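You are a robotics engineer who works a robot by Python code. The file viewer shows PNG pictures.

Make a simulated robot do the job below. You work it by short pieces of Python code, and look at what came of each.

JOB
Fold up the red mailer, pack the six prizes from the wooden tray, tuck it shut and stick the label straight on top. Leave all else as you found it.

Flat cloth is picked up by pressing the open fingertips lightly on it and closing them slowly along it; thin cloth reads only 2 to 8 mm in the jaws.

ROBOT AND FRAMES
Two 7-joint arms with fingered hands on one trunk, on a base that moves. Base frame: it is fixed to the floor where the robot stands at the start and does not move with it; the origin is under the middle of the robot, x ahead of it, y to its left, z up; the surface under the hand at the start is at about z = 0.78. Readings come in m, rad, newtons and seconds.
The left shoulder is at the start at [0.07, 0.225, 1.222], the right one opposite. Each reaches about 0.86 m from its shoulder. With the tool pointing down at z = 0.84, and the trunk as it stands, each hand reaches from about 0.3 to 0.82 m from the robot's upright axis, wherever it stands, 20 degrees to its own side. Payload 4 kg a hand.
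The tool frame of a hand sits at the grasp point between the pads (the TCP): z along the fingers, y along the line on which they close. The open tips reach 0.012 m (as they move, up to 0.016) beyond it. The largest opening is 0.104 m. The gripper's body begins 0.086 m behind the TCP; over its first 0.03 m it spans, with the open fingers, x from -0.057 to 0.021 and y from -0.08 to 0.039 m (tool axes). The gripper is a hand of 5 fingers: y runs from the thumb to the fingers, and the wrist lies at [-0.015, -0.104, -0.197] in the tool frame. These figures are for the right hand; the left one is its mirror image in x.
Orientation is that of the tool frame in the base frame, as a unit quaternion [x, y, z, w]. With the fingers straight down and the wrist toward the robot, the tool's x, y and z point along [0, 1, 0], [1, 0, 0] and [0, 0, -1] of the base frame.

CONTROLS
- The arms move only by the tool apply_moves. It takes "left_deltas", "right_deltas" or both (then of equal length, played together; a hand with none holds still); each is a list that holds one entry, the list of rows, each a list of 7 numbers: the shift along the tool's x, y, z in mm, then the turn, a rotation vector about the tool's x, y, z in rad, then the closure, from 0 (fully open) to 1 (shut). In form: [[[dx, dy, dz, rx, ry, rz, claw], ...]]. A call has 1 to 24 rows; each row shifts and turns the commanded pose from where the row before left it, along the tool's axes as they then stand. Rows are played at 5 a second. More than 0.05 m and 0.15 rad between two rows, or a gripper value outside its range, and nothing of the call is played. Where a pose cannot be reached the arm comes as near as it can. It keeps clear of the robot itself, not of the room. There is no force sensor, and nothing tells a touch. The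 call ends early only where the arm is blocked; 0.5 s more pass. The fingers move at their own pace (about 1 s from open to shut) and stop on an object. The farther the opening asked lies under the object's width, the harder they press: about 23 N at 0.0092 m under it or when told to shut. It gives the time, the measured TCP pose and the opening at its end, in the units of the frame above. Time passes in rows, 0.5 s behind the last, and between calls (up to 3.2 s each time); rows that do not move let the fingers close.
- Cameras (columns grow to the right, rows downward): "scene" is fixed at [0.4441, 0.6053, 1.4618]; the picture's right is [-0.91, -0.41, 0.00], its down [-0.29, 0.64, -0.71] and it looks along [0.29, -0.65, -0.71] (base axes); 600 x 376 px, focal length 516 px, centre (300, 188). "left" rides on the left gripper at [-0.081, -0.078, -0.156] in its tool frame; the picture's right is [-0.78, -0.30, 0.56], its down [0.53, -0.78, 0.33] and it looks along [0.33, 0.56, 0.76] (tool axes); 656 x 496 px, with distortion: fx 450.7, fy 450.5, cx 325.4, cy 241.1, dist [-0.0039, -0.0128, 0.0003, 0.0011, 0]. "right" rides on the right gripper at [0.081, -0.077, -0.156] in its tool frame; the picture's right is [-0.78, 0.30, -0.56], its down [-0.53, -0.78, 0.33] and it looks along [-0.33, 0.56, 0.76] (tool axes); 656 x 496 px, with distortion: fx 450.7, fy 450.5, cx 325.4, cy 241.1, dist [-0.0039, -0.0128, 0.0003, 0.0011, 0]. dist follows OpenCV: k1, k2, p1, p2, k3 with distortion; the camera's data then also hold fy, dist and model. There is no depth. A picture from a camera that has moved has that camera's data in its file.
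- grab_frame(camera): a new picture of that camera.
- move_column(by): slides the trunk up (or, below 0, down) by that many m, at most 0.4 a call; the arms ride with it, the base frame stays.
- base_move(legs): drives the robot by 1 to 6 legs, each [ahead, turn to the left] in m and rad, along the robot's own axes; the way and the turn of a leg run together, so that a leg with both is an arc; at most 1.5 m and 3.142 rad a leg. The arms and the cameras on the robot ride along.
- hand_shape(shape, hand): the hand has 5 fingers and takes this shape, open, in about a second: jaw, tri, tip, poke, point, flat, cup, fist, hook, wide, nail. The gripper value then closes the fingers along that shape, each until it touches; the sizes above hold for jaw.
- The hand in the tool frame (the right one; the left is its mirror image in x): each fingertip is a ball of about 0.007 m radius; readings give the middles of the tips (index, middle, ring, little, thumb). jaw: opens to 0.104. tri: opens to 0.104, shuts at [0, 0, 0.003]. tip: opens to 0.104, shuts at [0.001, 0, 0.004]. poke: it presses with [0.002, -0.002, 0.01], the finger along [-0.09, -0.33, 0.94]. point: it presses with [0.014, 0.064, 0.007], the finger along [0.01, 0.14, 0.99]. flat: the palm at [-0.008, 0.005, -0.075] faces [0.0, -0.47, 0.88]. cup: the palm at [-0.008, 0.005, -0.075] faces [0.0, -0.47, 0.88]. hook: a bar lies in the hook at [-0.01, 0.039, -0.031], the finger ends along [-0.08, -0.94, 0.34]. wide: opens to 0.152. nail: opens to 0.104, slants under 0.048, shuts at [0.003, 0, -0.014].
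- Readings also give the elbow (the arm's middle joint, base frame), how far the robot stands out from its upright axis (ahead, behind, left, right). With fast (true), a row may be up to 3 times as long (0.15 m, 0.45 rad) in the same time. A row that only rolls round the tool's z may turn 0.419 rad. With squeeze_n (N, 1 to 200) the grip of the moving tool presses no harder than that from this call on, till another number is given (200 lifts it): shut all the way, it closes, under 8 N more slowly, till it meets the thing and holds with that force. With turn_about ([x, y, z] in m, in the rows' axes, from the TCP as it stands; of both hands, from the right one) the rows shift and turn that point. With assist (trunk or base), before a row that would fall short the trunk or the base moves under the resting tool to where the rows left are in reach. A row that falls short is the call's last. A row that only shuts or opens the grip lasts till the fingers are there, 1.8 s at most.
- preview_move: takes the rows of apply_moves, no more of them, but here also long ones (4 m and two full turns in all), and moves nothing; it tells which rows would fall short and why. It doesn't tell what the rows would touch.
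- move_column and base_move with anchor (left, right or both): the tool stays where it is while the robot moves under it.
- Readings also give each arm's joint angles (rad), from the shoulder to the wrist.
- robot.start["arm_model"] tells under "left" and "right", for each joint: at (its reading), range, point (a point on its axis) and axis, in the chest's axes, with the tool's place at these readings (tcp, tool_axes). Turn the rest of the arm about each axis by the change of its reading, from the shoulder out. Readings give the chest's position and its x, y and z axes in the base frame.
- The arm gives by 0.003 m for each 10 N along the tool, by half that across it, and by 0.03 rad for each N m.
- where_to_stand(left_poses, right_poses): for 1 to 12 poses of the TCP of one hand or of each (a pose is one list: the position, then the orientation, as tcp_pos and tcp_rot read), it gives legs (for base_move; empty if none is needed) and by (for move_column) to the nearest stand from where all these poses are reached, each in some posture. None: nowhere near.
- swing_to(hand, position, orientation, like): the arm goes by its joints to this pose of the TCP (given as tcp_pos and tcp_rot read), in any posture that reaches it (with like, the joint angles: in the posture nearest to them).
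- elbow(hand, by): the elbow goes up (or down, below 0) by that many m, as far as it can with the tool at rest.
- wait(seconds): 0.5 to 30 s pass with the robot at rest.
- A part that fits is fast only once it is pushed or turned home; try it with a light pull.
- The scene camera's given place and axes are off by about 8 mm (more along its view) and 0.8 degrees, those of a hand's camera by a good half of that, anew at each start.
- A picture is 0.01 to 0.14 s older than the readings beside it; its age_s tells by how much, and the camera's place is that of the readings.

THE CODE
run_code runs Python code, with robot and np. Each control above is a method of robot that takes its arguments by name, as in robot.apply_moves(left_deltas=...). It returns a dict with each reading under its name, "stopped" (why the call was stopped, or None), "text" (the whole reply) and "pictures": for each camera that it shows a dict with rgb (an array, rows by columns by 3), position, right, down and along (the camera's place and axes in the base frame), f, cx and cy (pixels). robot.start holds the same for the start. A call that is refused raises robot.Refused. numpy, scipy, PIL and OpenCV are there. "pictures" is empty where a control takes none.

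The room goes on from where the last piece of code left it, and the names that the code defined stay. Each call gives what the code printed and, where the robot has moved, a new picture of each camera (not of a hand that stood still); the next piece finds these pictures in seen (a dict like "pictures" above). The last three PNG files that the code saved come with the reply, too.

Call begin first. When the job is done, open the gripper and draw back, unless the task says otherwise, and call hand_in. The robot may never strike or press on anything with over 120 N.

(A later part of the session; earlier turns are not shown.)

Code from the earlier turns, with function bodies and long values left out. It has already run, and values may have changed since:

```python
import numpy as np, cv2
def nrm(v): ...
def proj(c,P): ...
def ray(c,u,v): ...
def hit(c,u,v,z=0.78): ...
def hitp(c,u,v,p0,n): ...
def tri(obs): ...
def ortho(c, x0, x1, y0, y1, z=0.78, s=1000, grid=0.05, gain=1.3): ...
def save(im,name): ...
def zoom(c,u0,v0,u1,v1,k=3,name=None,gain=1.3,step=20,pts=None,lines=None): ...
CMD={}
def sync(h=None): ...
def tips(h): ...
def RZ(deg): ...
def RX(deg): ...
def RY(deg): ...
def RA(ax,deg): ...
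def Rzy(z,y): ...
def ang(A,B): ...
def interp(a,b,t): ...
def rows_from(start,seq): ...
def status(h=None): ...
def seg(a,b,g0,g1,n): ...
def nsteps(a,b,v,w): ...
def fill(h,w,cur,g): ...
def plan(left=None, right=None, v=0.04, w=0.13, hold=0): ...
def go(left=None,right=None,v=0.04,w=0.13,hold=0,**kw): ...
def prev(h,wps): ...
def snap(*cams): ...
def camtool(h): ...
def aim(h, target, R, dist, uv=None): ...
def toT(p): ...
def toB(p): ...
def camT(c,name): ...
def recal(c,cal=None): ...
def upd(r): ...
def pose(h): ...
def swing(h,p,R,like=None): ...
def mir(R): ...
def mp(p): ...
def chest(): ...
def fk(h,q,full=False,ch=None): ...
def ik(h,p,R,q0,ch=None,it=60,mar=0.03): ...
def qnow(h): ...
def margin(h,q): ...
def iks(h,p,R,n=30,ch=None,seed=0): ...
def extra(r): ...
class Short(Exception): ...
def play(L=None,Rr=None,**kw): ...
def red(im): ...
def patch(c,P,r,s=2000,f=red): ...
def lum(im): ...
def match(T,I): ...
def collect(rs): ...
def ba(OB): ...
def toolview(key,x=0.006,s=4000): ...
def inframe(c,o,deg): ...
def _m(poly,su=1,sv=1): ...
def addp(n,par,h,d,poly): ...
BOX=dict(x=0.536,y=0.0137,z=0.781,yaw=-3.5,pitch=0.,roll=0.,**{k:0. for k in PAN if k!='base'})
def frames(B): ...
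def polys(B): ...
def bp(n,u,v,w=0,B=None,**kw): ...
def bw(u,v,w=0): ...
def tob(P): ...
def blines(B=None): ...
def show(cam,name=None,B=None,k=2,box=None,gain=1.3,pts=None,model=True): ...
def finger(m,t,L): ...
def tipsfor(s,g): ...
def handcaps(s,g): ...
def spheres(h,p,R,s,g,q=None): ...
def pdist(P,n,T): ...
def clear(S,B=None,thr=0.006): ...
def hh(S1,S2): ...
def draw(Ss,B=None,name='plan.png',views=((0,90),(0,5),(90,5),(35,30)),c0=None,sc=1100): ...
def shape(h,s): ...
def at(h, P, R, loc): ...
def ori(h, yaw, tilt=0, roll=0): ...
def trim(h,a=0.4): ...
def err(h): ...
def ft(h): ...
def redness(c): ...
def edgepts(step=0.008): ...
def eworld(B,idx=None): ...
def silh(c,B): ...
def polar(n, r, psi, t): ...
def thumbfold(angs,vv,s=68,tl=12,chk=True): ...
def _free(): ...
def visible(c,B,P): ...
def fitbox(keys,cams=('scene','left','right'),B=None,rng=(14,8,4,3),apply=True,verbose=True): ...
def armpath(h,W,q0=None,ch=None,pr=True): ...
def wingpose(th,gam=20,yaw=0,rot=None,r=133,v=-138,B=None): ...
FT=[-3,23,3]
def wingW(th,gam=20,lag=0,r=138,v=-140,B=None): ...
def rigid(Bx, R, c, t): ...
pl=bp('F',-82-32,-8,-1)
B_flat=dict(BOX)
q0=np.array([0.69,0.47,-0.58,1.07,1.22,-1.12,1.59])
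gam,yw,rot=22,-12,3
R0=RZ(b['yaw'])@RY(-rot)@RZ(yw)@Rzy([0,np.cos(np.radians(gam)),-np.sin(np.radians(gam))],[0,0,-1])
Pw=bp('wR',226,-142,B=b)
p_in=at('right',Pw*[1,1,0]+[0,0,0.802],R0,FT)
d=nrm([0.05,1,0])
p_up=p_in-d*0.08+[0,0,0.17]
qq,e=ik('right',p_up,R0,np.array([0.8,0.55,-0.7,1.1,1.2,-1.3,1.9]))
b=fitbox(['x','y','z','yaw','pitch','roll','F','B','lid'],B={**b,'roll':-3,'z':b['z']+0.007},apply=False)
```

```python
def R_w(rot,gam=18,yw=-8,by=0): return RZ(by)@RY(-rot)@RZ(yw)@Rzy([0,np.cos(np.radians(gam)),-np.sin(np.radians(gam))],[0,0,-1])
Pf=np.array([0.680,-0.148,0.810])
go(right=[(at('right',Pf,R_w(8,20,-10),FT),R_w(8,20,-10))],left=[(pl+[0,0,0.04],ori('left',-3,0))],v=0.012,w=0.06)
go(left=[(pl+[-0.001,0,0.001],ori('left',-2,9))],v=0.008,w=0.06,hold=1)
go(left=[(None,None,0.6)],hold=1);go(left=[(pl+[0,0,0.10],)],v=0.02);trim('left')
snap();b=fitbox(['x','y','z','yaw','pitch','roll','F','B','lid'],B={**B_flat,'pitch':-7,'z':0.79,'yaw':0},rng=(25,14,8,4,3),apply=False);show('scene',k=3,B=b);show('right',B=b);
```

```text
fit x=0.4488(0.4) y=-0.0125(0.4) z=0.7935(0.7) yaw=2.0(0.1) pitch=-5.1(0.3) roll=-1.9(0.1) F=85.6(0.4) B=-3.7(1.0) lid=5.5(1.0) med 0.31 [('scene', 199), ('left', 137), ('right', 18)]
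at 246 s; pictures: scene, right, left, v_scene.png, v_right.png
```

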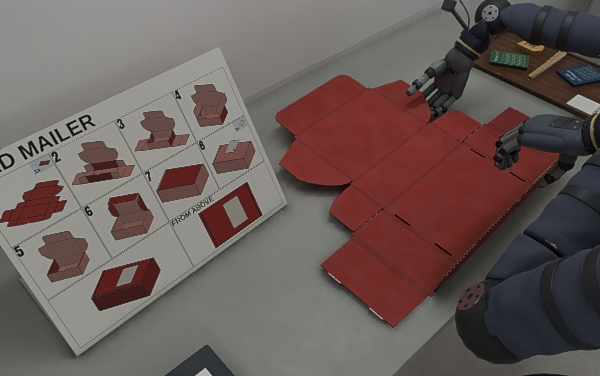

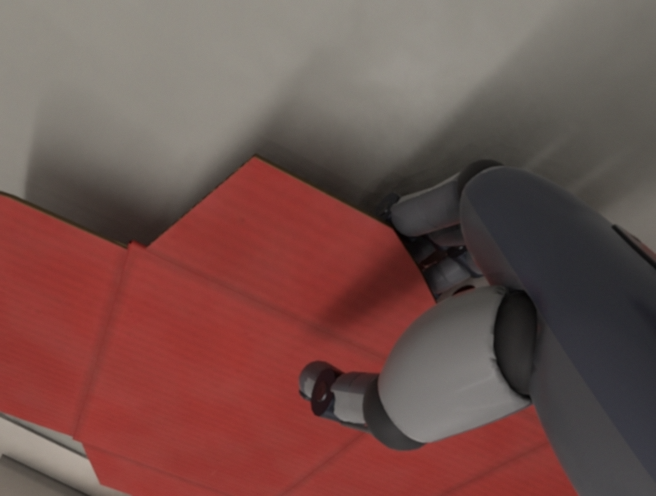

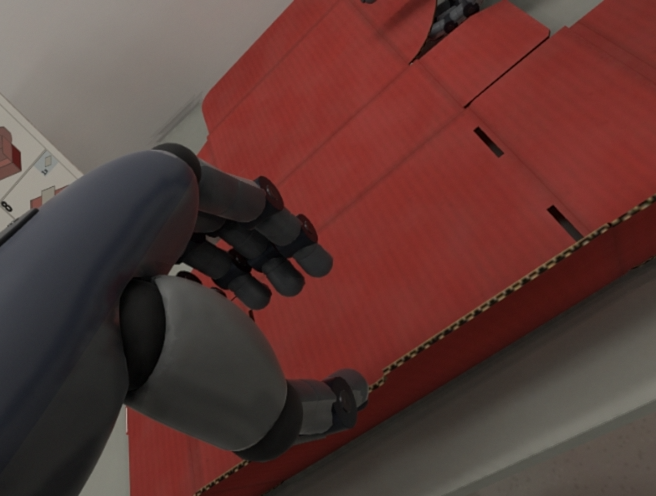

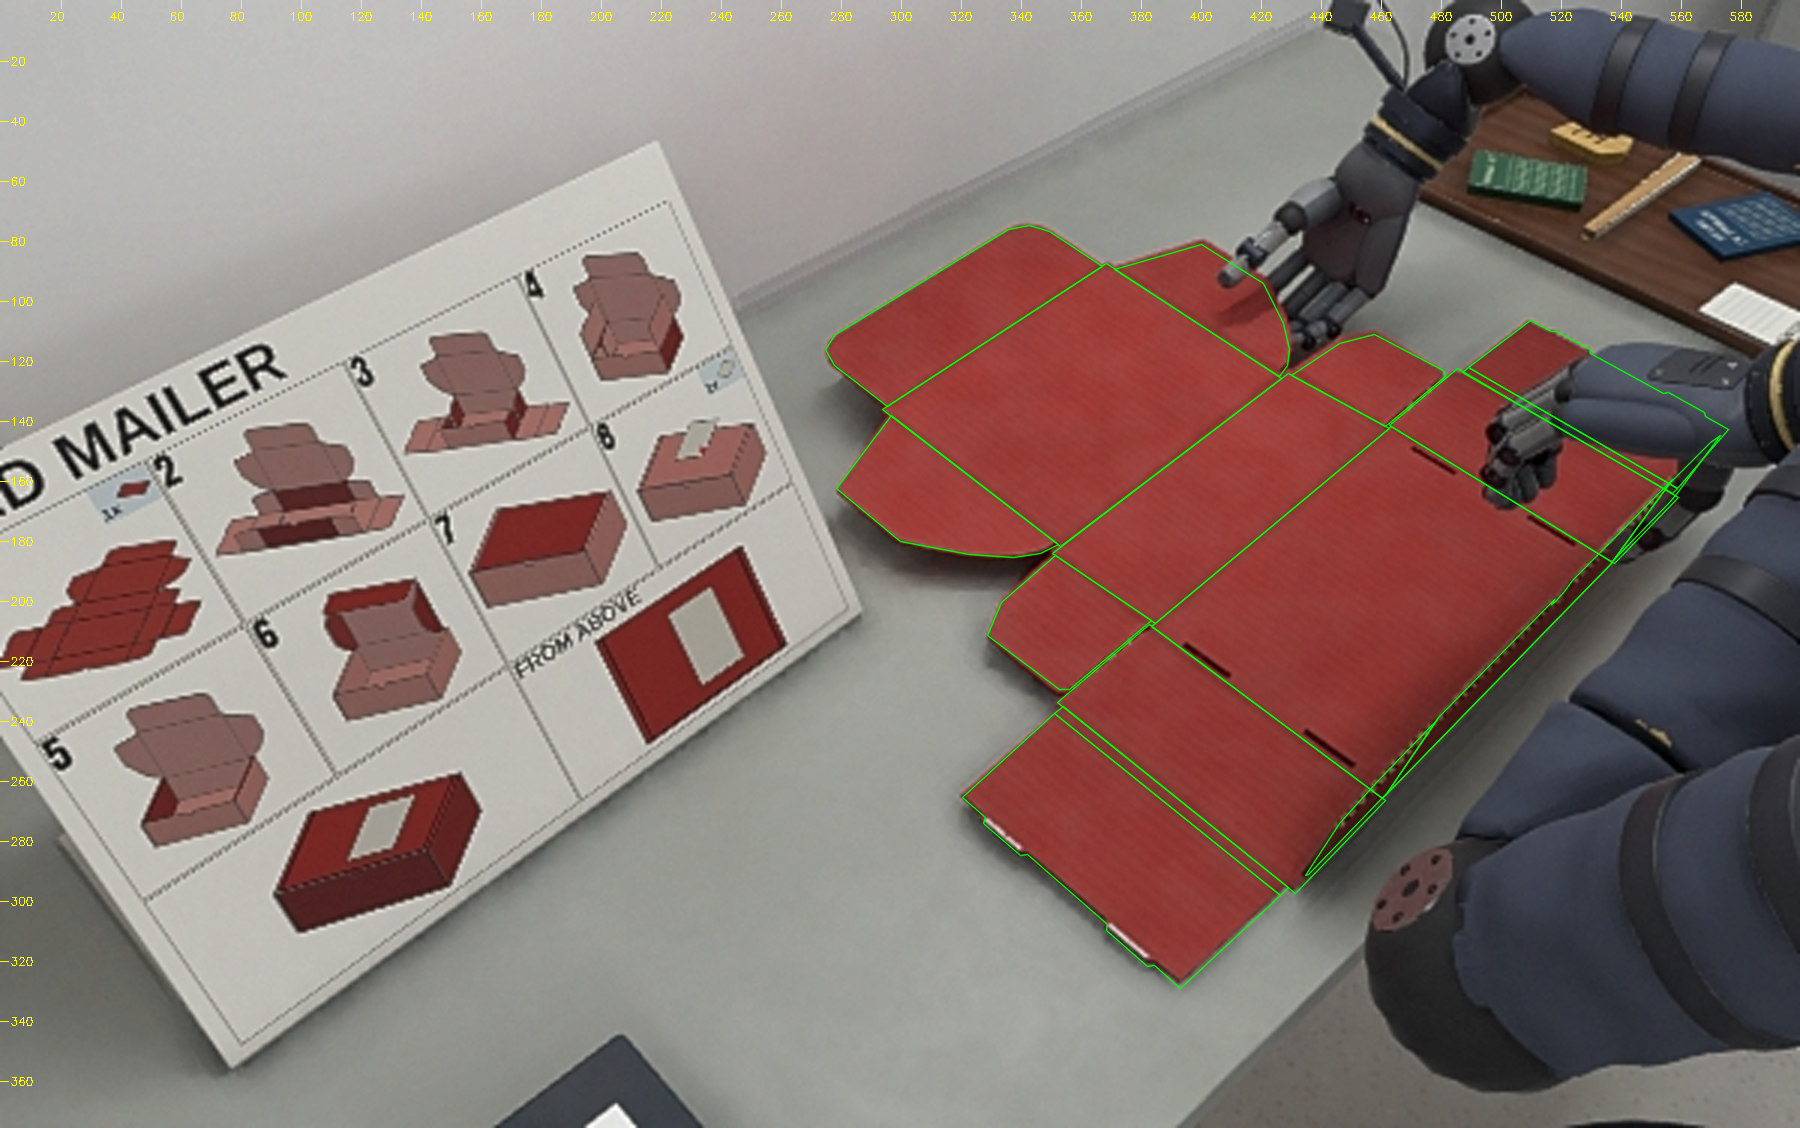

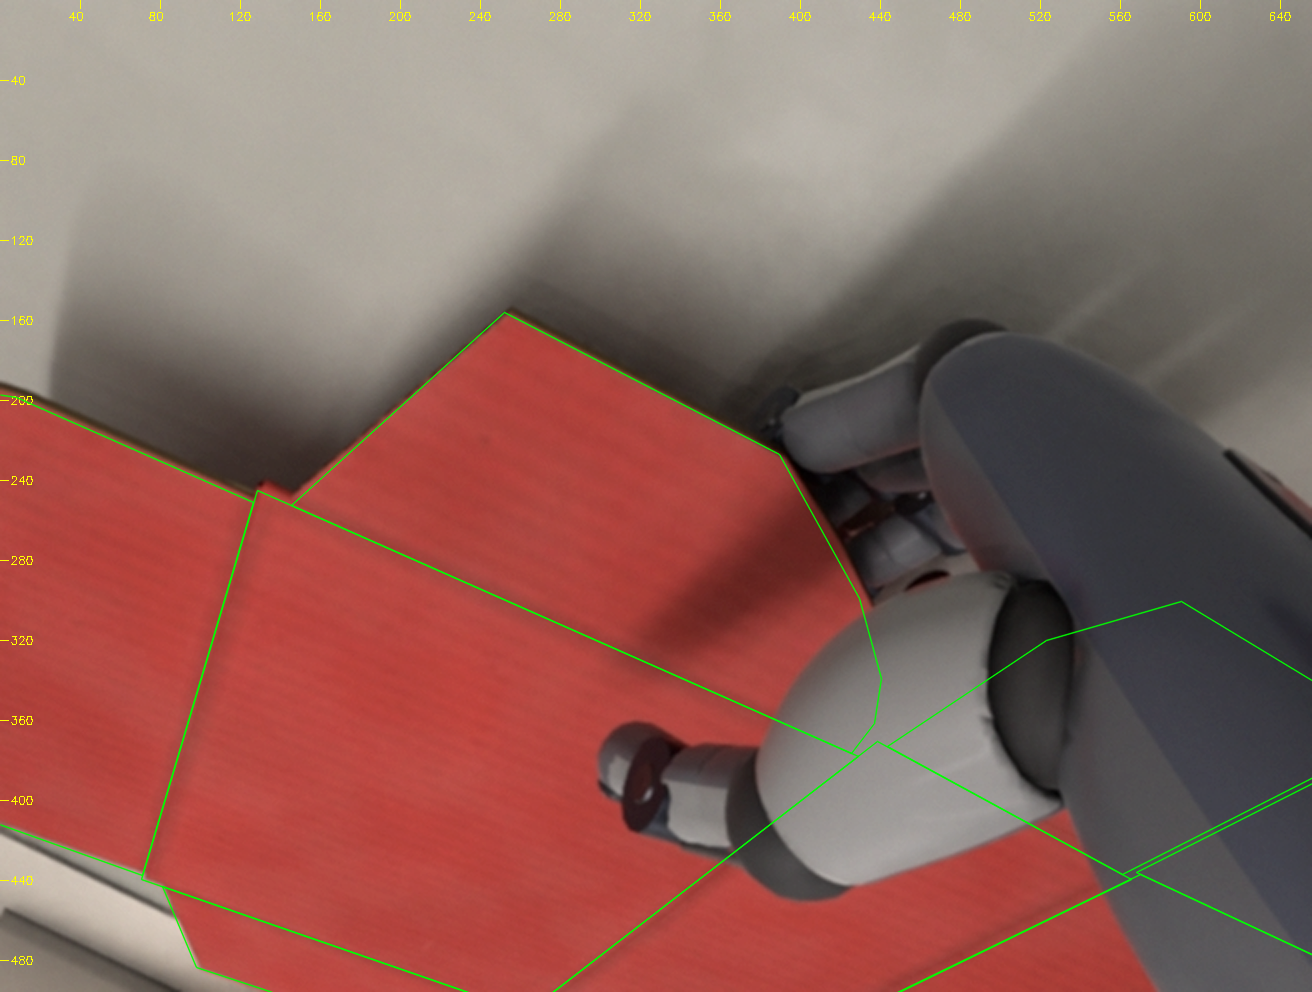

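```python
BOX.update({**b,'pitch':0,'roll':0,'z':0.781,'B':10,'lid':4})
Rl=ori('left',-90+BOX['yaw'],0.5);ph=bw(-5,10,0)*[1,1,0]
go(left=[(ph+[-0.02,0.02,0.92],ori('left',-45,5)),(ph+[0,0,0.88],Rl)]);shape('left','wide');trim('left')
go(left=[(ph+[0,0,0.80],)],v=0.02);trim('left');go(left=[(ph+[0,0,0.768],)],v=0.006,hold=1);status('left');print(tips('left'))
snap();fitbox(['x','y','yaw','F','B','lid']);print(tob(tips('right')))
def wingW(th,gam=18,yw=-8,r=143,v=-143,lag=0):
    R=R_w(th-lag,gam,yw,BOX['yaw']);t=np.radians(th)
    P=bw(82+r*np.cos(t)+9*np.sin(t),v,r*np.sin(t)-9*np.cos(t));return at('right',P,R,FT),R
W=[wingW(t) for t in (20,28,36,44,52)]
print(tob(W[0][0]),tob(CMD['right'][0]));print(prev('right',W).split('\n')[0])
```

```text
left p=[ 0.4442 -0.0039  0.7739] gap=0.1521 q=[ 0.78  0.5  -1.27  1.61  1.26 -0.91 -0.64] err(mm)=[ 0.8 -1.1  5.9] ang=0.007
[[ 0.4412 -0.0867  0.7885]
 [ 0.4586 -0.0877  0.7901]
 [ 0.4743 -0.087   0.7919]
 [ 0.4925 -0.0802  0.8135]
 [ 0.44    0.0805  0.7879]]
fit x=0.4501(0.2) y=-0.0147(0.4) yaw=2.0(0.1) F=84.0(0.2) B=13.6(0.3) lid=-0.0(0.5) med 0.26 [('scene', 265), ('left', 26), ('right', 8)]
[[ 232.6208 -142.3122   29.602 ]
 [ 216.4081 -138.8217   26.9031]
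 [ 198.7958 -139.4271   25.8024]
 [ 182.3157 -147.925    24.1368]
 [ 223.8578 -125.4141   72.7217]]
[ 215.0037 -139.2047   63.0965] [ 225.8864 -136.8133   51.9518]
every row is in reach
at 253 s; pictures: scene, left
```

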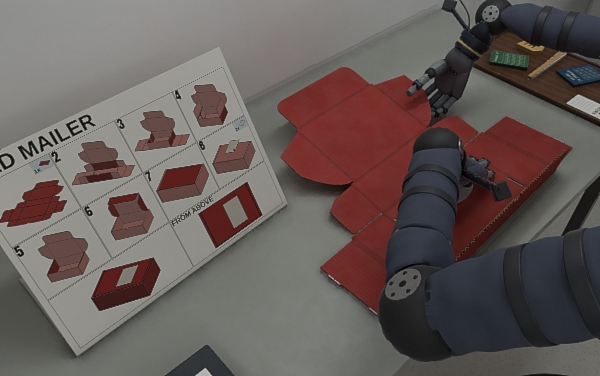

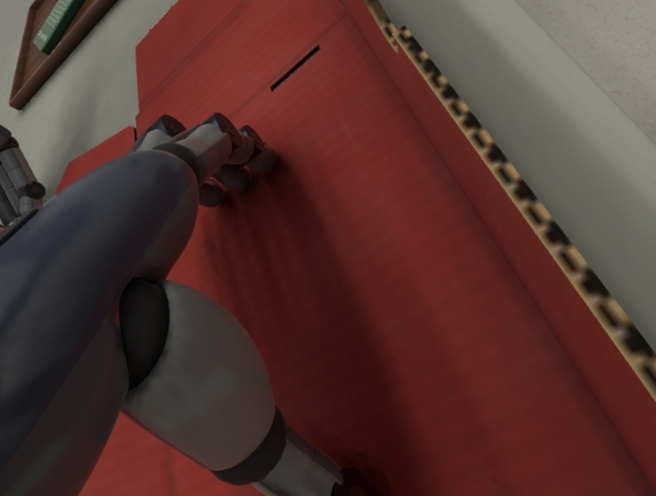

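```python
W=[wingW(t) for t in (20,28,36,44,52,60)]
go(right=W,v=0.012,hold=1);status('right')
snap();fitbox(['x','y','yaw','pitch','B','lid','wR'],B={**BOX,'B':54,'lid':9,'wR':6},rng=(20,12,6,3));show('scene',k=3);show('right');
```

```text
right p=[ 0.5977 -0.1487  0.9147] gap=0.0311 q=[ 0.27  0.64 -0.47  1.64  1.31 -0.48  1.33] err(mm)=[-0.5  0.1 -0.1] ang=0.008
fit x=0.4483(0.2) y=-0.0154(0.3) yaw=1.6(0.1) pitch=0.4(0.1) B=53.7(0.4) lid=7.4(0.5) wR=8.4(0.4) med 0.44 [('scene', 308), ('left', 29), ('right', 46)]
at 256 s; pictures: scene, right, v_scene.png, v_right.png
```

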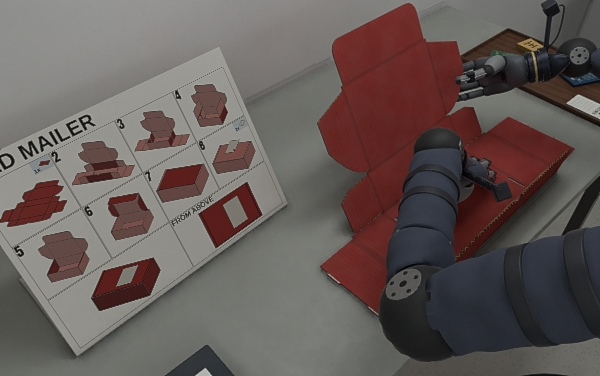

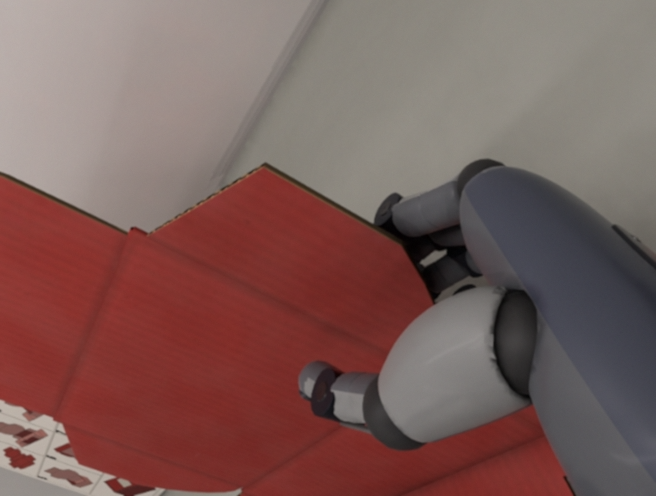

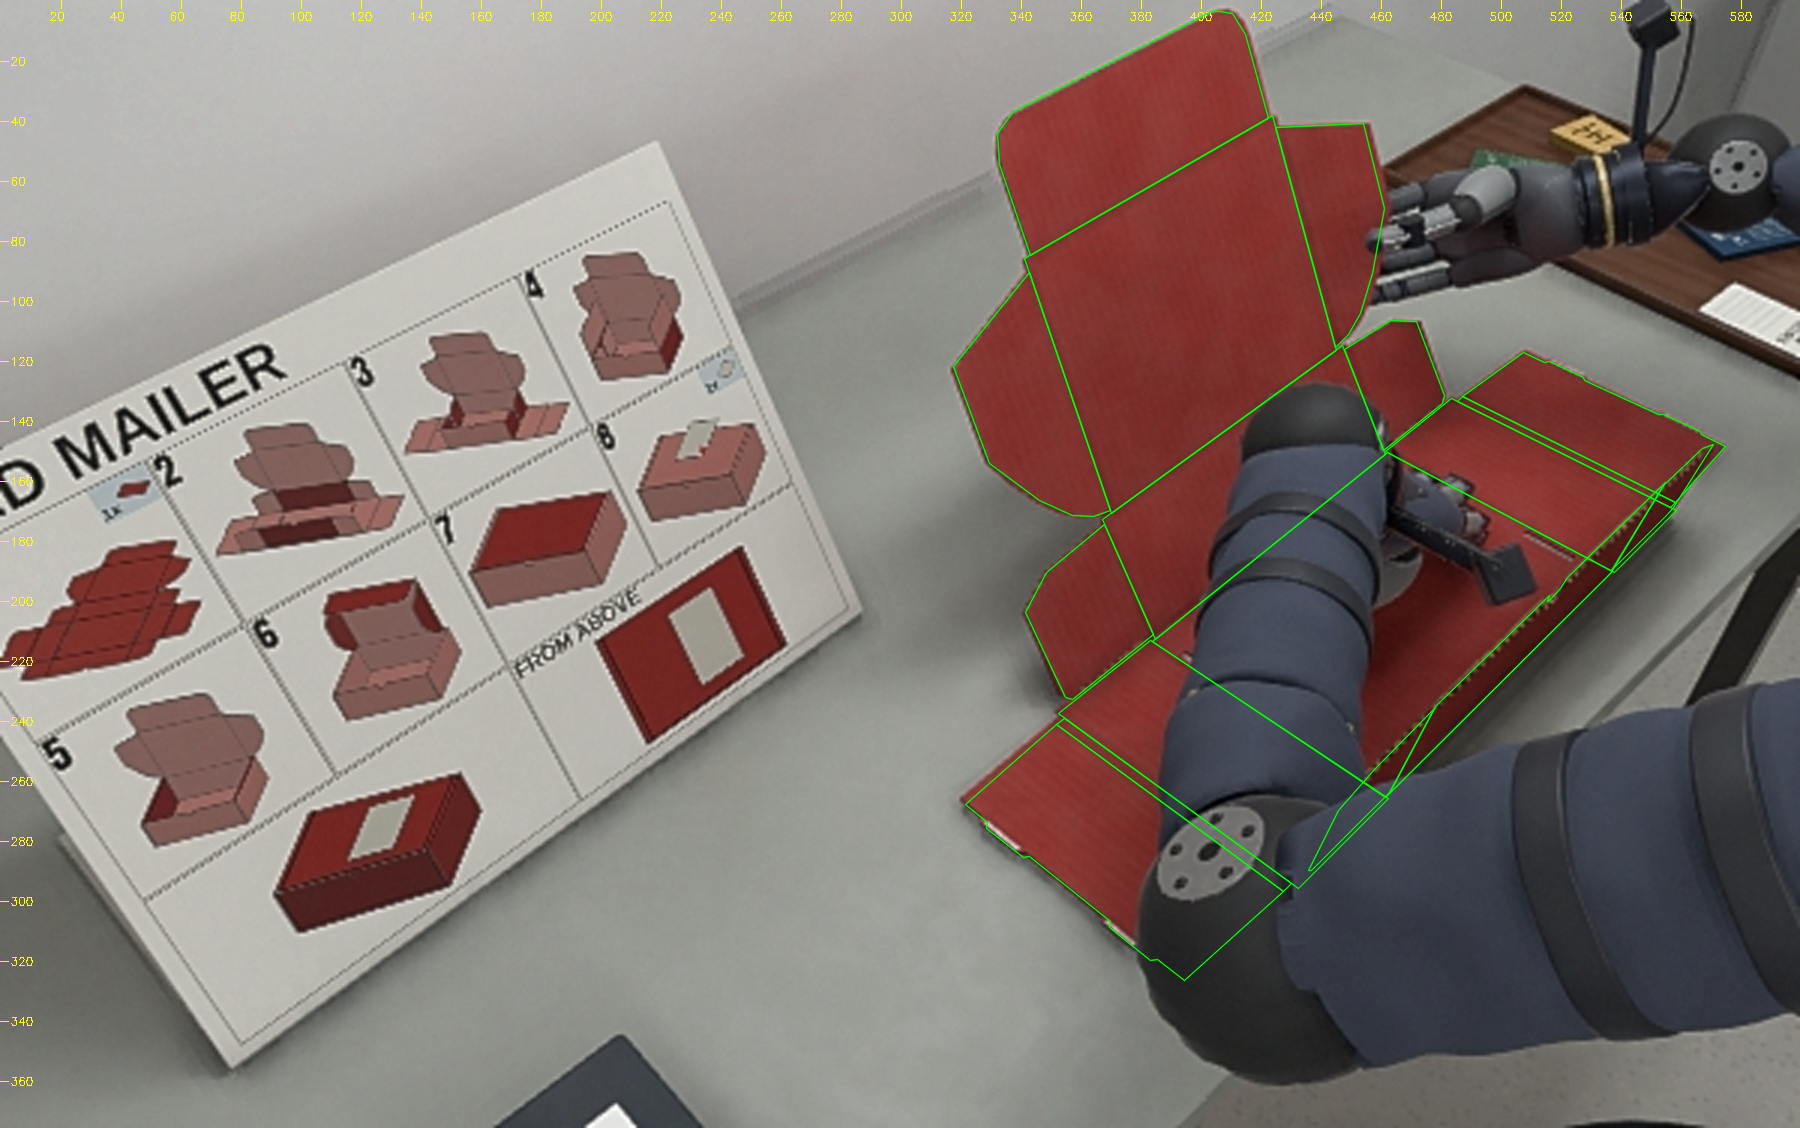

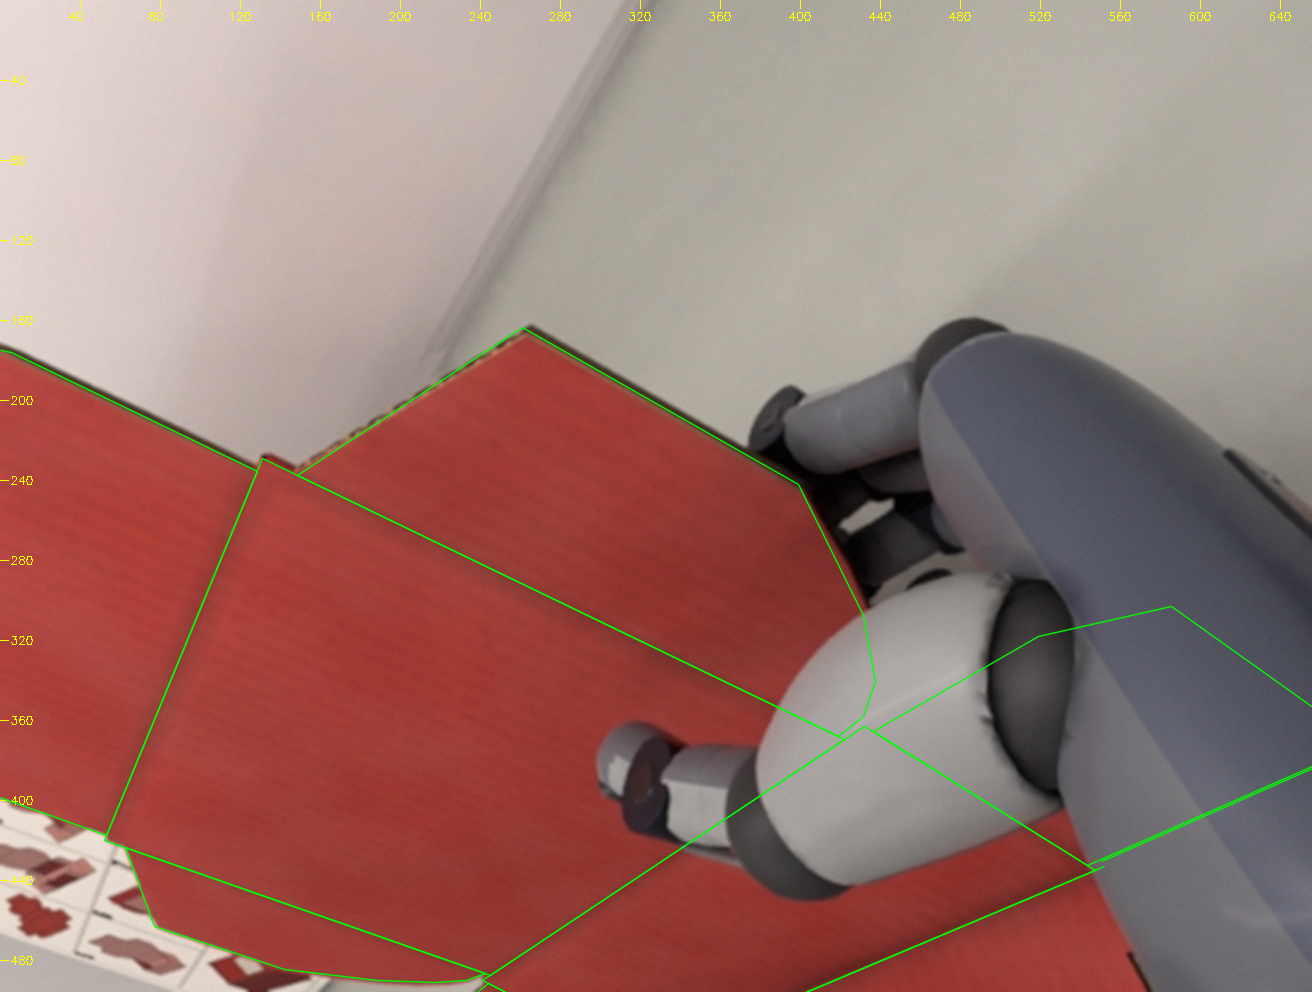

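```python
BOX['pitch']=0
sched={60:(18,-8,0),70:(15,-5,0),80:(10,0,0),92:(5,3,0),102:(0,7,2),112:(-6,11,4),122:(-12,15,6),131:(-16,18,8),139:(-18,20,10)}
def wingS(th,r=140):
    ks=sorted(sched);g,y,l=[np.interp(th,ks,[sched[k][i] for k in ks]) for i in range(3)]
    return wingW(th,g,y,r=r,lag=l)
H2=(bw(-25,195,0)*[1,1,0]+[0,0,0.769],ori('left',-90+BOX['yaw'],0.5))
SL1=spheres('left',*pose('left'),'wide',0,qnow('left'));SL2=spheres('left',*H2,'wide',0,ik('left',*H2,qnow('left'))[0])
q=qnow('right')
for th in sorted(sched):
    bb={**BOX,'B':th-7,'lid':11,'wR':11};w=wingS(th);q,e=ik('right',*w,q);S=spheres('right',*w,'jaw',0.7,q)
    print(th,np.round(q,2),'R',[x for x in clear(S,bb,thr=0.02) if x[0] not in('wR','lid') or x[1][0]!='f'],'L1',[x for x in clear(SL1,bb,thr=0.02) if x[0] not in('table','base','F')][:2],'L2',[x for x in clear(SL2,bb,thr=0.01) if x[0] not in('table','base','IL','SL','rL')][:2])
draw([S,SL2],bb)
```

```text
60 [ 0.25  0.65 -0.46  1.66  1.28 -0.46  1.36] R [('eBR', 'f3', 14)] L1 [] L2 []
70 [ 0.18  0.69 -0.45  1.68  1.67 -0.36  0.84] R [('eBR', 'f3', 15)] L1 [] L2 []
80 [ 0.09  0.61 -0.29  1.66  1.92 -0.52  0.34] R [('eBR', 'f3', 16)] L1 [] L2 []
92 [ 0.01  0.51 -0.14  1.63  2.05 -0.72 -0.05] R [('eBR', 'f3', 17)] L1 [('lid', 'fore', 15), ('wL', 'fore', 15)] L2 []
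102 [-0.02  0.5  -0.09  1.63  2.09 -0.84 -0.23] R [('eBR', 'f3', 18)] L1 [('wL', 'fore', -20), ('lid', 'fore', -19)] L2 []
112 [-0.04  0.51 -0.07  1.63  2.09 -0.95 -0.39] R [('eBR', 'f3', 20)] L1 [('wL', 'fore', -51), ('lid', 'fore', -48)] L2 []
122 [-0.06  0.52 -0.05  1.64  2.08 -1.02 -0.53] R [('wR', 'th', 15)] L1 [('lid', 'wrist', -41), ('wL', 'fore', -36)] L2 []
131 [-0.1   0.52 -0.03  1.66  2.06 -1.06 -0.67] R [('wR', 'th', 11)] L1 [('lid', 'wrist', -23), ('lid', 'palm', -15)] L2 [('wL', 'palm', 8)]
139 [-0.15  0.5  -0.    1.67  2.05 -1.08 -0.8 ] R [('wR', 'th', 8)] L1 [('lid', 'cam', -23), ('tuck', 'cam', -20)] L2 [('wL', 'palm', -3), ('wL', 'f2', 2)]
at 256 s; pictures: plan.png
```

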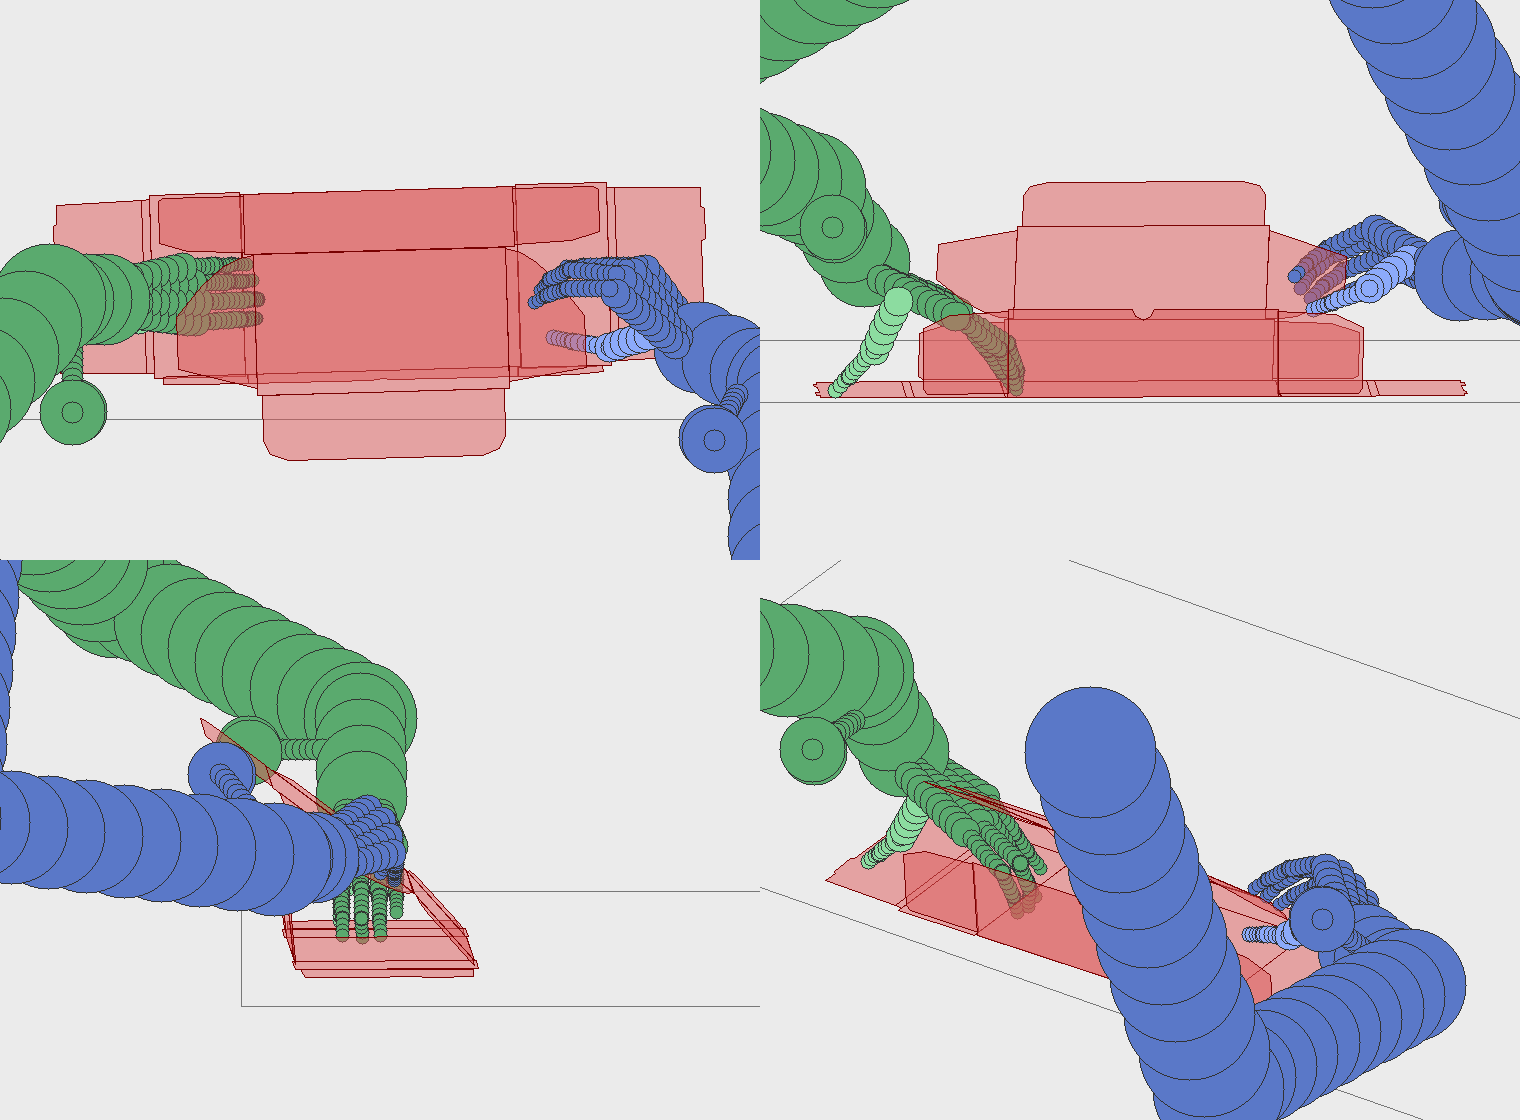

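```python
go(right=[wingS(t) for t in (66,72,78,85,92)],v=0.012,w=0.1,hold=1);status('right')
snap();fitbox(['x','y','yaw','B','lid','wR'],B={**BOX,'B':85,'lid':9,'wR':9},rng=(20,12,6,3))
go(right=[wingS(t) for t in (84,76,68,60,54)],v=0.012,w=0.1,hold=1);status('right')
snap();fitbox(['x','y','yaw','B','lid','wR'],B={**BOX,'B':53,'lid':0,'wR':0},rng=(20,12,6,3));show('scene',k=3);
```

```text
right p=[ 0.5135 -0.1584  0.9244] gap=0.0308 q=[ 0.01  0.48 -0.11  1.63  2.01 -0.75 -0.03] err(mm)=[-1.6 -0.9  0.9] ang=0.006
fit x=0.4489(0.2) y=-0.0155(0.3) yaw=1.4(0.1) B=87.3(0.3) lid=6.7(0.4) wR=8.6(0.4) med 0.51 [('scene', 294), ('left', 23), ('right', 52)]
right p=[ 0.6061 -0.1502  0.9066] gap=0.0313 q=[ 0.36  0.69 -0.56  1.61  1.27 -0.51  1.5 ] err(mm)=[-1.4  0.8  1.3] ang=0.009
fit x=0.4486(0.2) y=-0.0152(0.3) yaw=1.4(0.1) B=52.9(0.4) lid=1.5(0.5) wR=1.1(0.5) med 0.42 [('scene', 315), ('left', 29), ('right', 27)]
at 262 s; pictures: scene, right, v_scene.png
```

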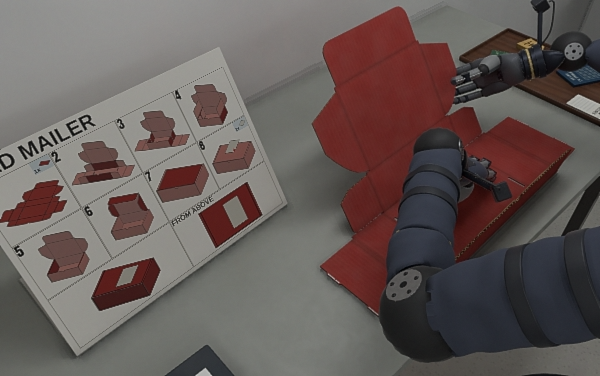

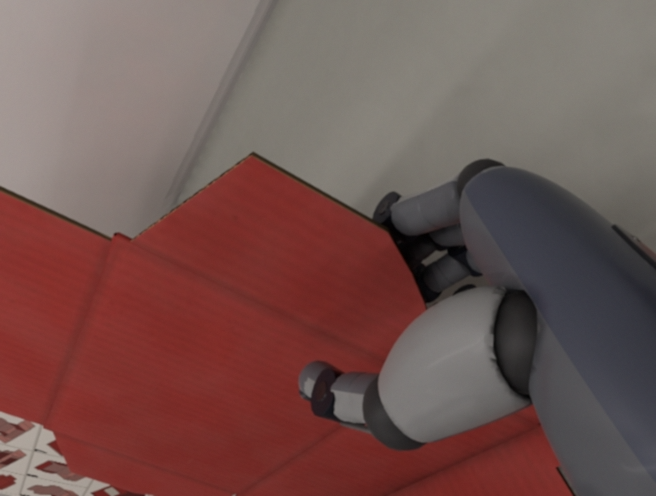

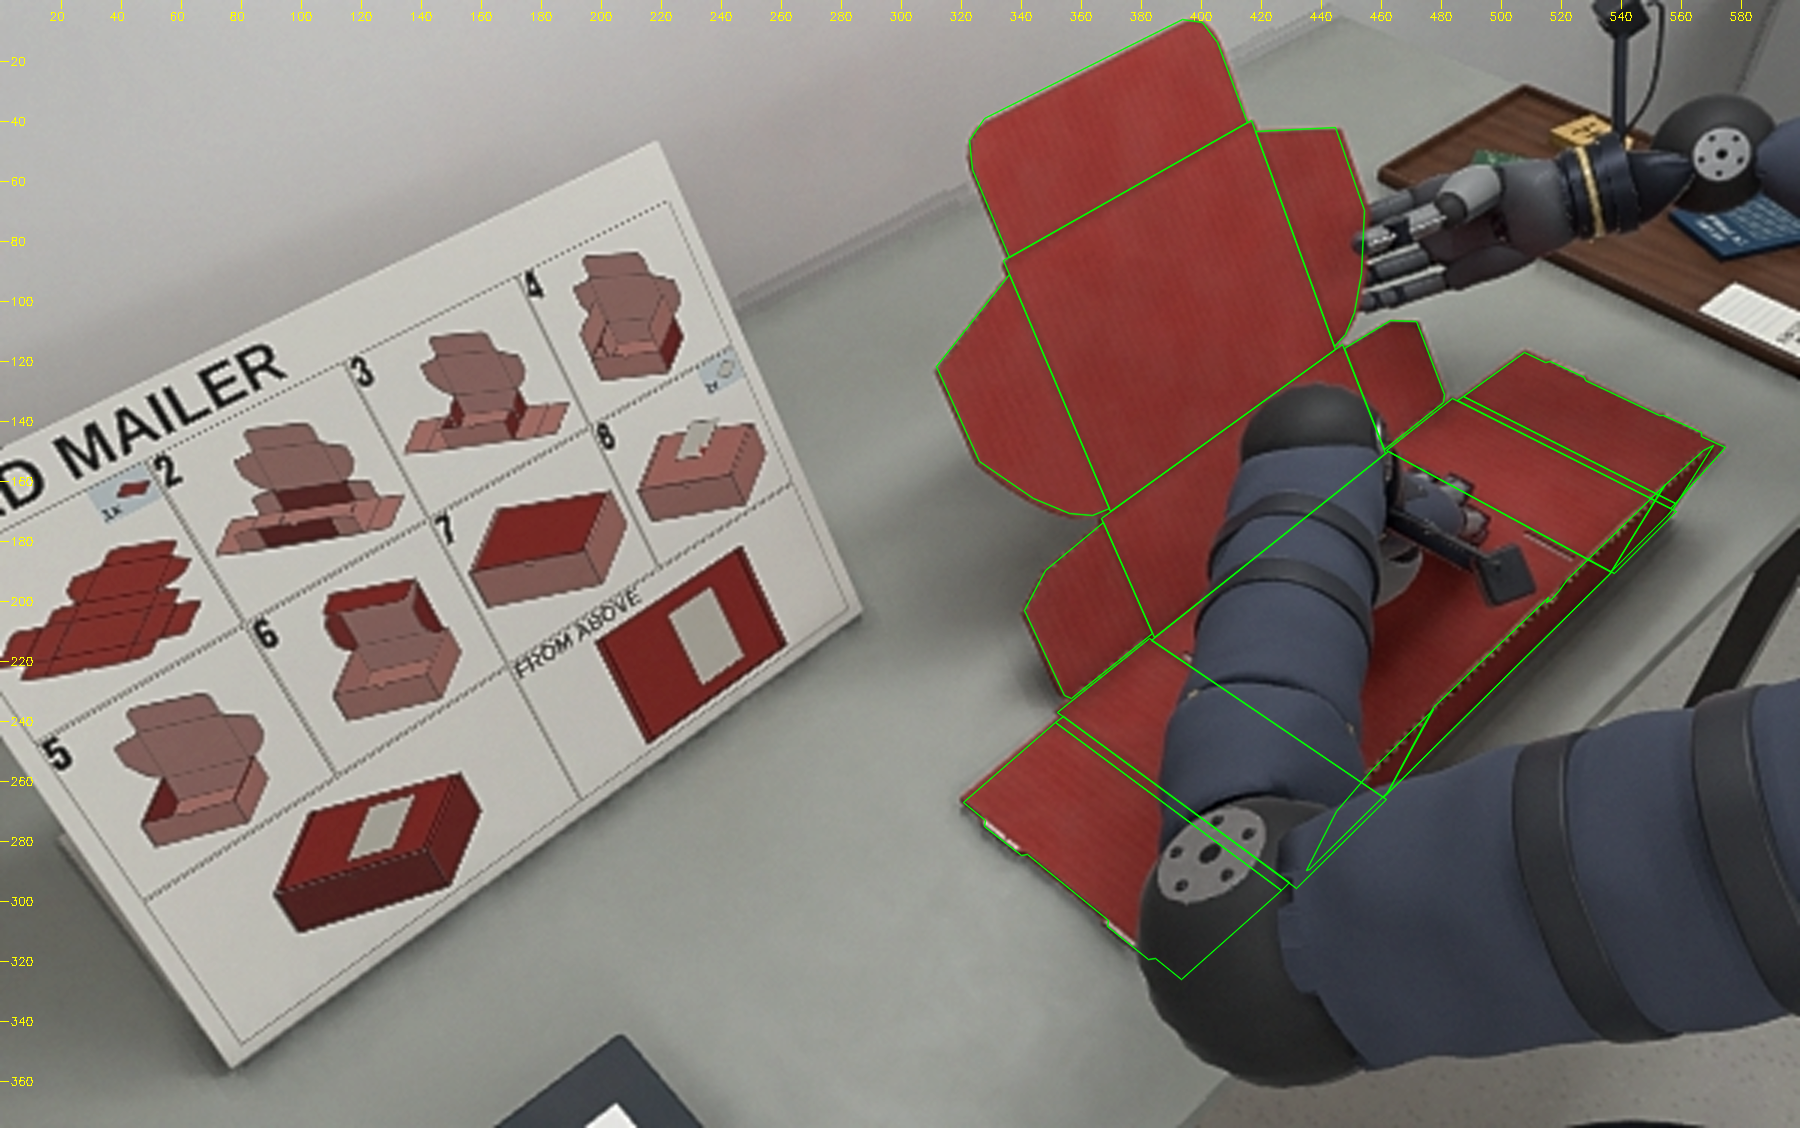

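```python
Rl=ori('left',-90+BOX['yaw'],0.5);ph=bw(-22,198,0)*[1,1,0]
go(left=[(CMD['left'][0]+[0,0,0.025],)],v=0.01);go(left=[(ph+[0,0,0.795],Rl)],v=0.03);trim('left');go(left=[(ph+[0,0,0.7665],)],v=0.008,hold=1);status('left');print(tips('left'))
snap();fitbox(['x','y','yaw','B','lid','wR'])
for ths in [(62,70,78,86,94),(100,106,112)]:
    go(right=[wingS(t) for t in ths],v=0.012,w=0.1);status('right')
    snap();fitbox(['x','y','yaw','pitch','B','lid','wR'],B={**BOX,'B':ths[-1]-5,'lid':8,'wR':9},rng=(20,12,6,3))
show('scene',k=3);
```

```text
left p=[0.422  0.1823 0.7725] gap=0.1519 q=[ 0.65  0.95 -1.15  1.72  1.61 -0.89 -1.08] err(mm)=[0.2 0.1 6. ] ang=0.011
[[0.4184 0.0995 0.7873]
 [0.4348 0.0991 0.7886]
 [0.4515 0.0991 0.7908]
 [0.4696 0.1058 0.8125]
 [0.4186 0.2665 0.7871]]
fit x=0.4483(0.1) y=-0.0139(0.4) yaw=0.4(0.0) B=54.2(0.5) lid=-1.3(0.7) wR=-0.8(0.6) med 0.73 [('scene', 312), ('left', 57), ('right', 33)]
right p=[ 0.5063 -0.1586  0.9233] gap=0.0291 q=[-0.01  0.5  -0.12  1.65  2.06 -0.73 -0.09] err(mm)=[-1.  -0.9  0.4] ang=0.008
fit x=0.4482(0.2) y=-0.0169(0.4) yaw=0.2(0.0) pitch=0.0(0.2) B=92.5(0.2) lid=2.7(0.4) wR=3.8(0.4) med 0.91 [('scene', 287), ('left', 39), ('right', 74)]
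right p=[ 0.462  -0.1658  0.9103] gap=0.0299 q=[-0.06  0.5  -0.04  1.65  2.08 -0.94 -0.39] err(mm)=[-1.9 -1.2 -0.7] ang=0.008
fit x=0.4478(0.2) y=-0.0165(0.5) yaw=0.2(0.1) pitch=-0.0(0.2) B=110.1(0.2) lid=4.1(0.4) wR=3.7(0.5) med 0.71 [('scene', 277), ('left', 48), ('right', 88)]
at 271 s; pictures: scene, right, left, v_scene.png
```

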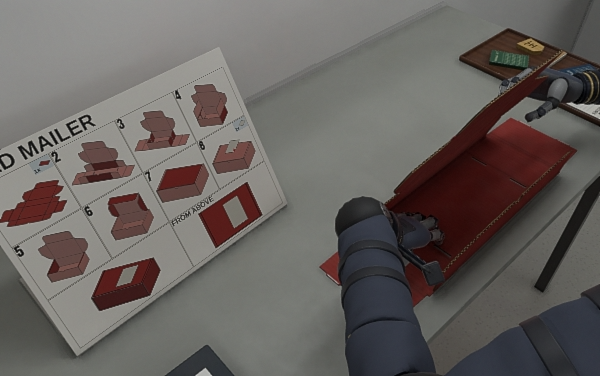

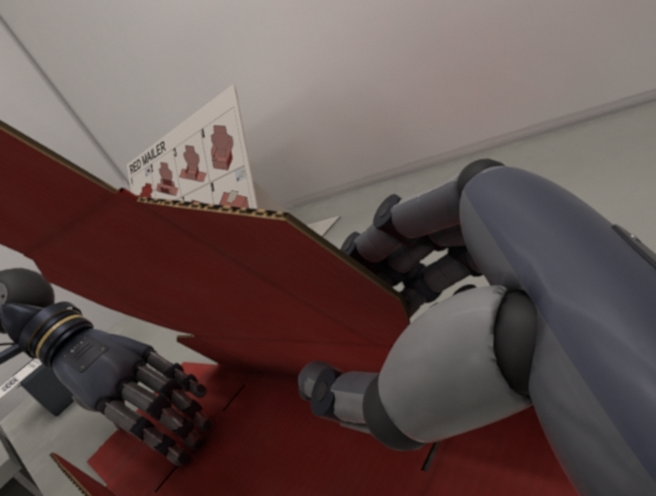

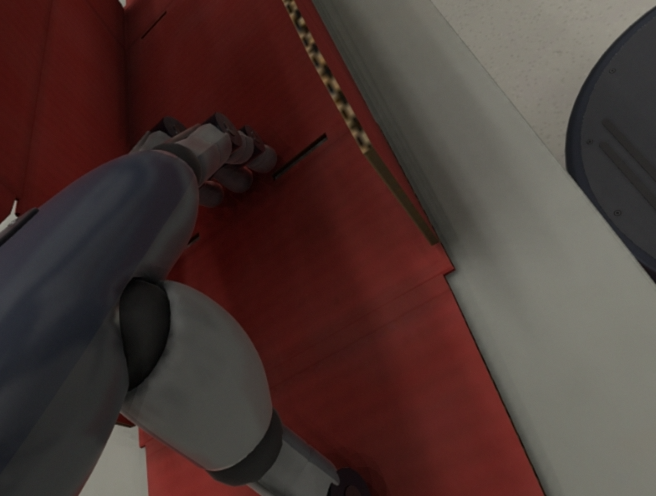

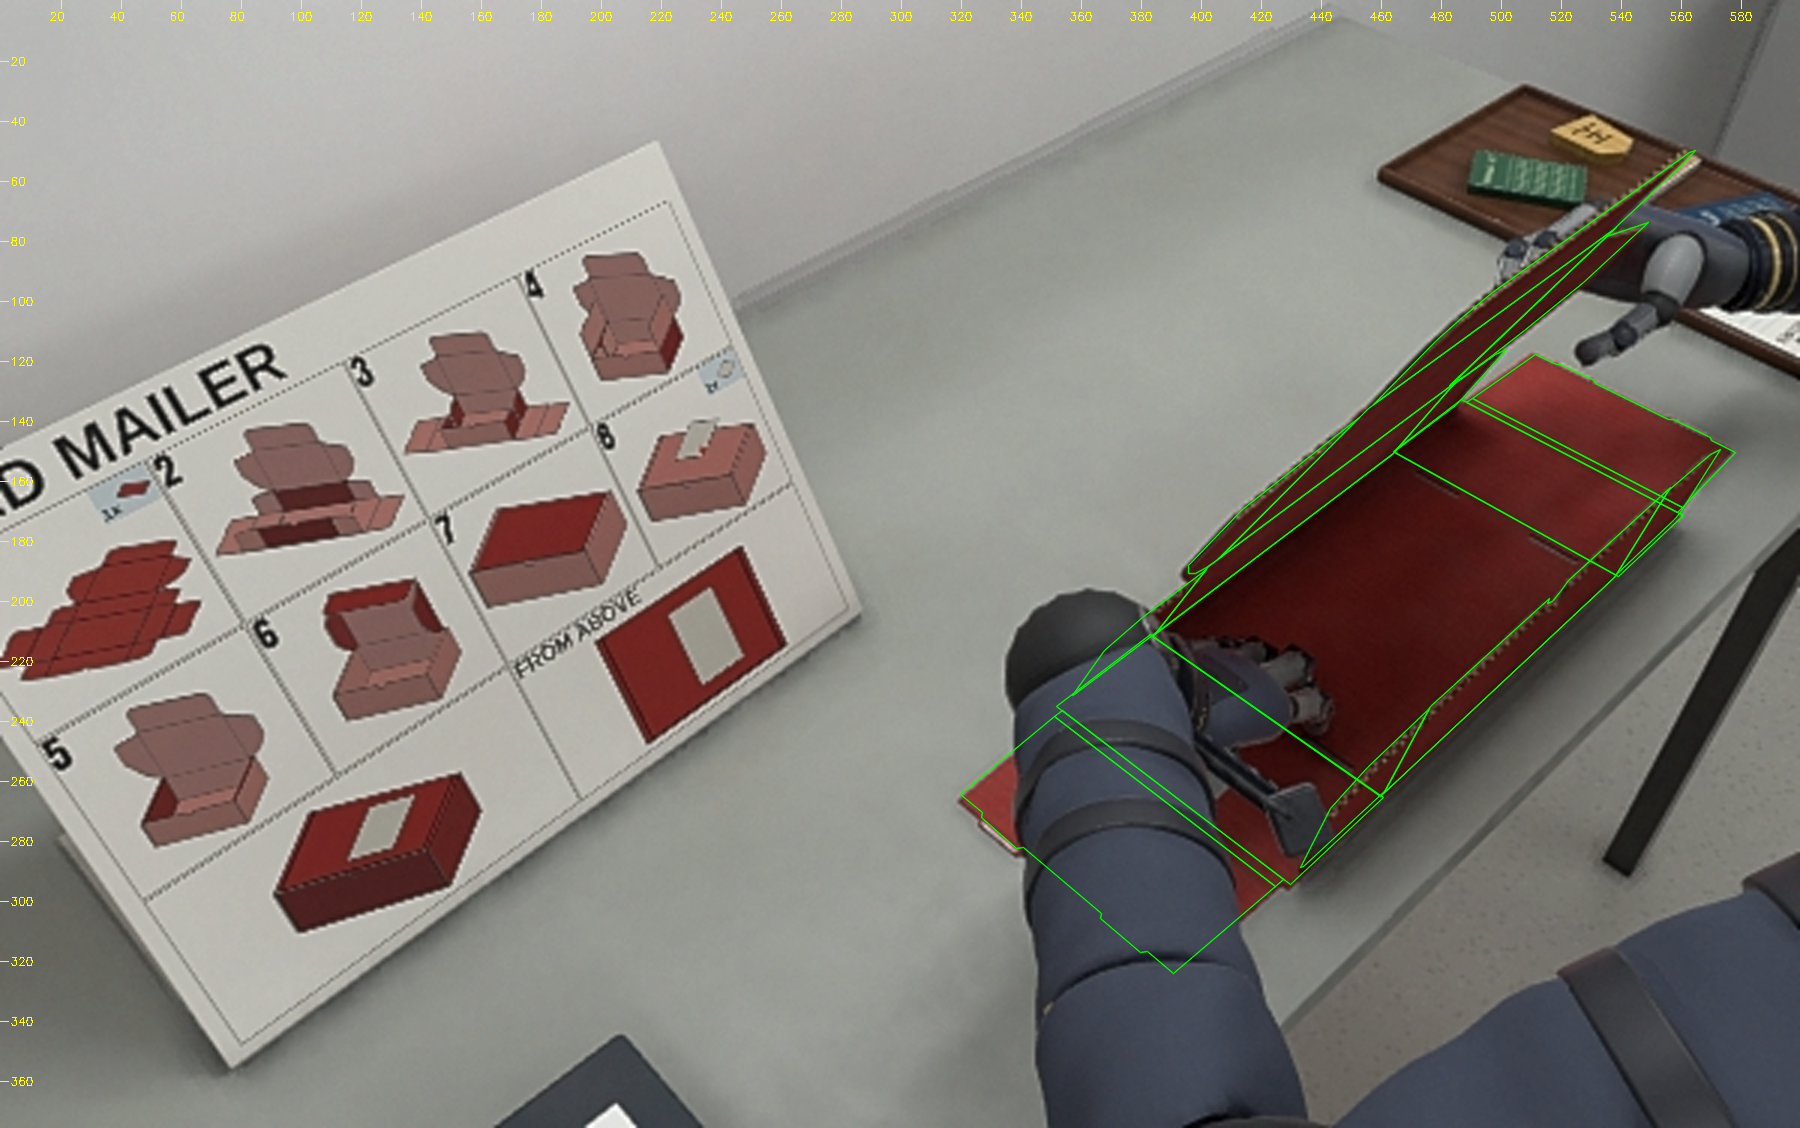

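```python
BOX['pitch']=0
go(right=[wingS(t) for t in (118,124,130)],v=0.012,w=0.1,hold=1);status('right')
snap();fitbox(['x','y','yaw','B','lid','wR'],B={**BOX,'B':127,'lid':5,'wR':4},rng=(20,12,6,3));show('scene','a.png',k=3)
go(right=[wingS(t) for t in (122,114,106,98,90,83)],v=0.012,w=0.1,hold=1);status('right')
snap();fitbox(['x','y','yaw','B','lid','wR'],B={**BOX,'B':86,'lid':0,'wR':0},rng=(20,12,6,3));show('scene',k=3);show('right');
```

```text
right p=[ 0.4246 -0.168   0.8876] gap=0.0300 q=[-0.13  0.53 -0.02  1.68  2.06 -1.03 -0.66] err(mm)=[-1.6 -0.7  0.2] ang=0.009
fit x=0.4479(0.1) y=-0.0159(0.5) yaw=0.3(0.0) B=127.8(0.3) lid=4.4(0.4) wR=6.1(0.3) med 0.56 [('scene', 300), ('left', 44), ('right', 157)]
right p=[ 0.5315 -0.1581  0.9247] gap=0.0298 q=[ 0.04  0.57 -0.22  1.67  1.95 -0.56  0.23] err(mm)=[-2.5 -0.3  0. ] ang=0.008
fit x=0.4477(0.1) y=-0.0155(0.3) yaw=0.3(0.0) B=83.7(0.2) lid=0.9(0.3) wR=0.7(0.4) med 0.67 [('scene', 296), ('left', 44), ('right', 75)]
at 276 s; pictures: scene, right, a.png, v_scene.png, v_right.png
```

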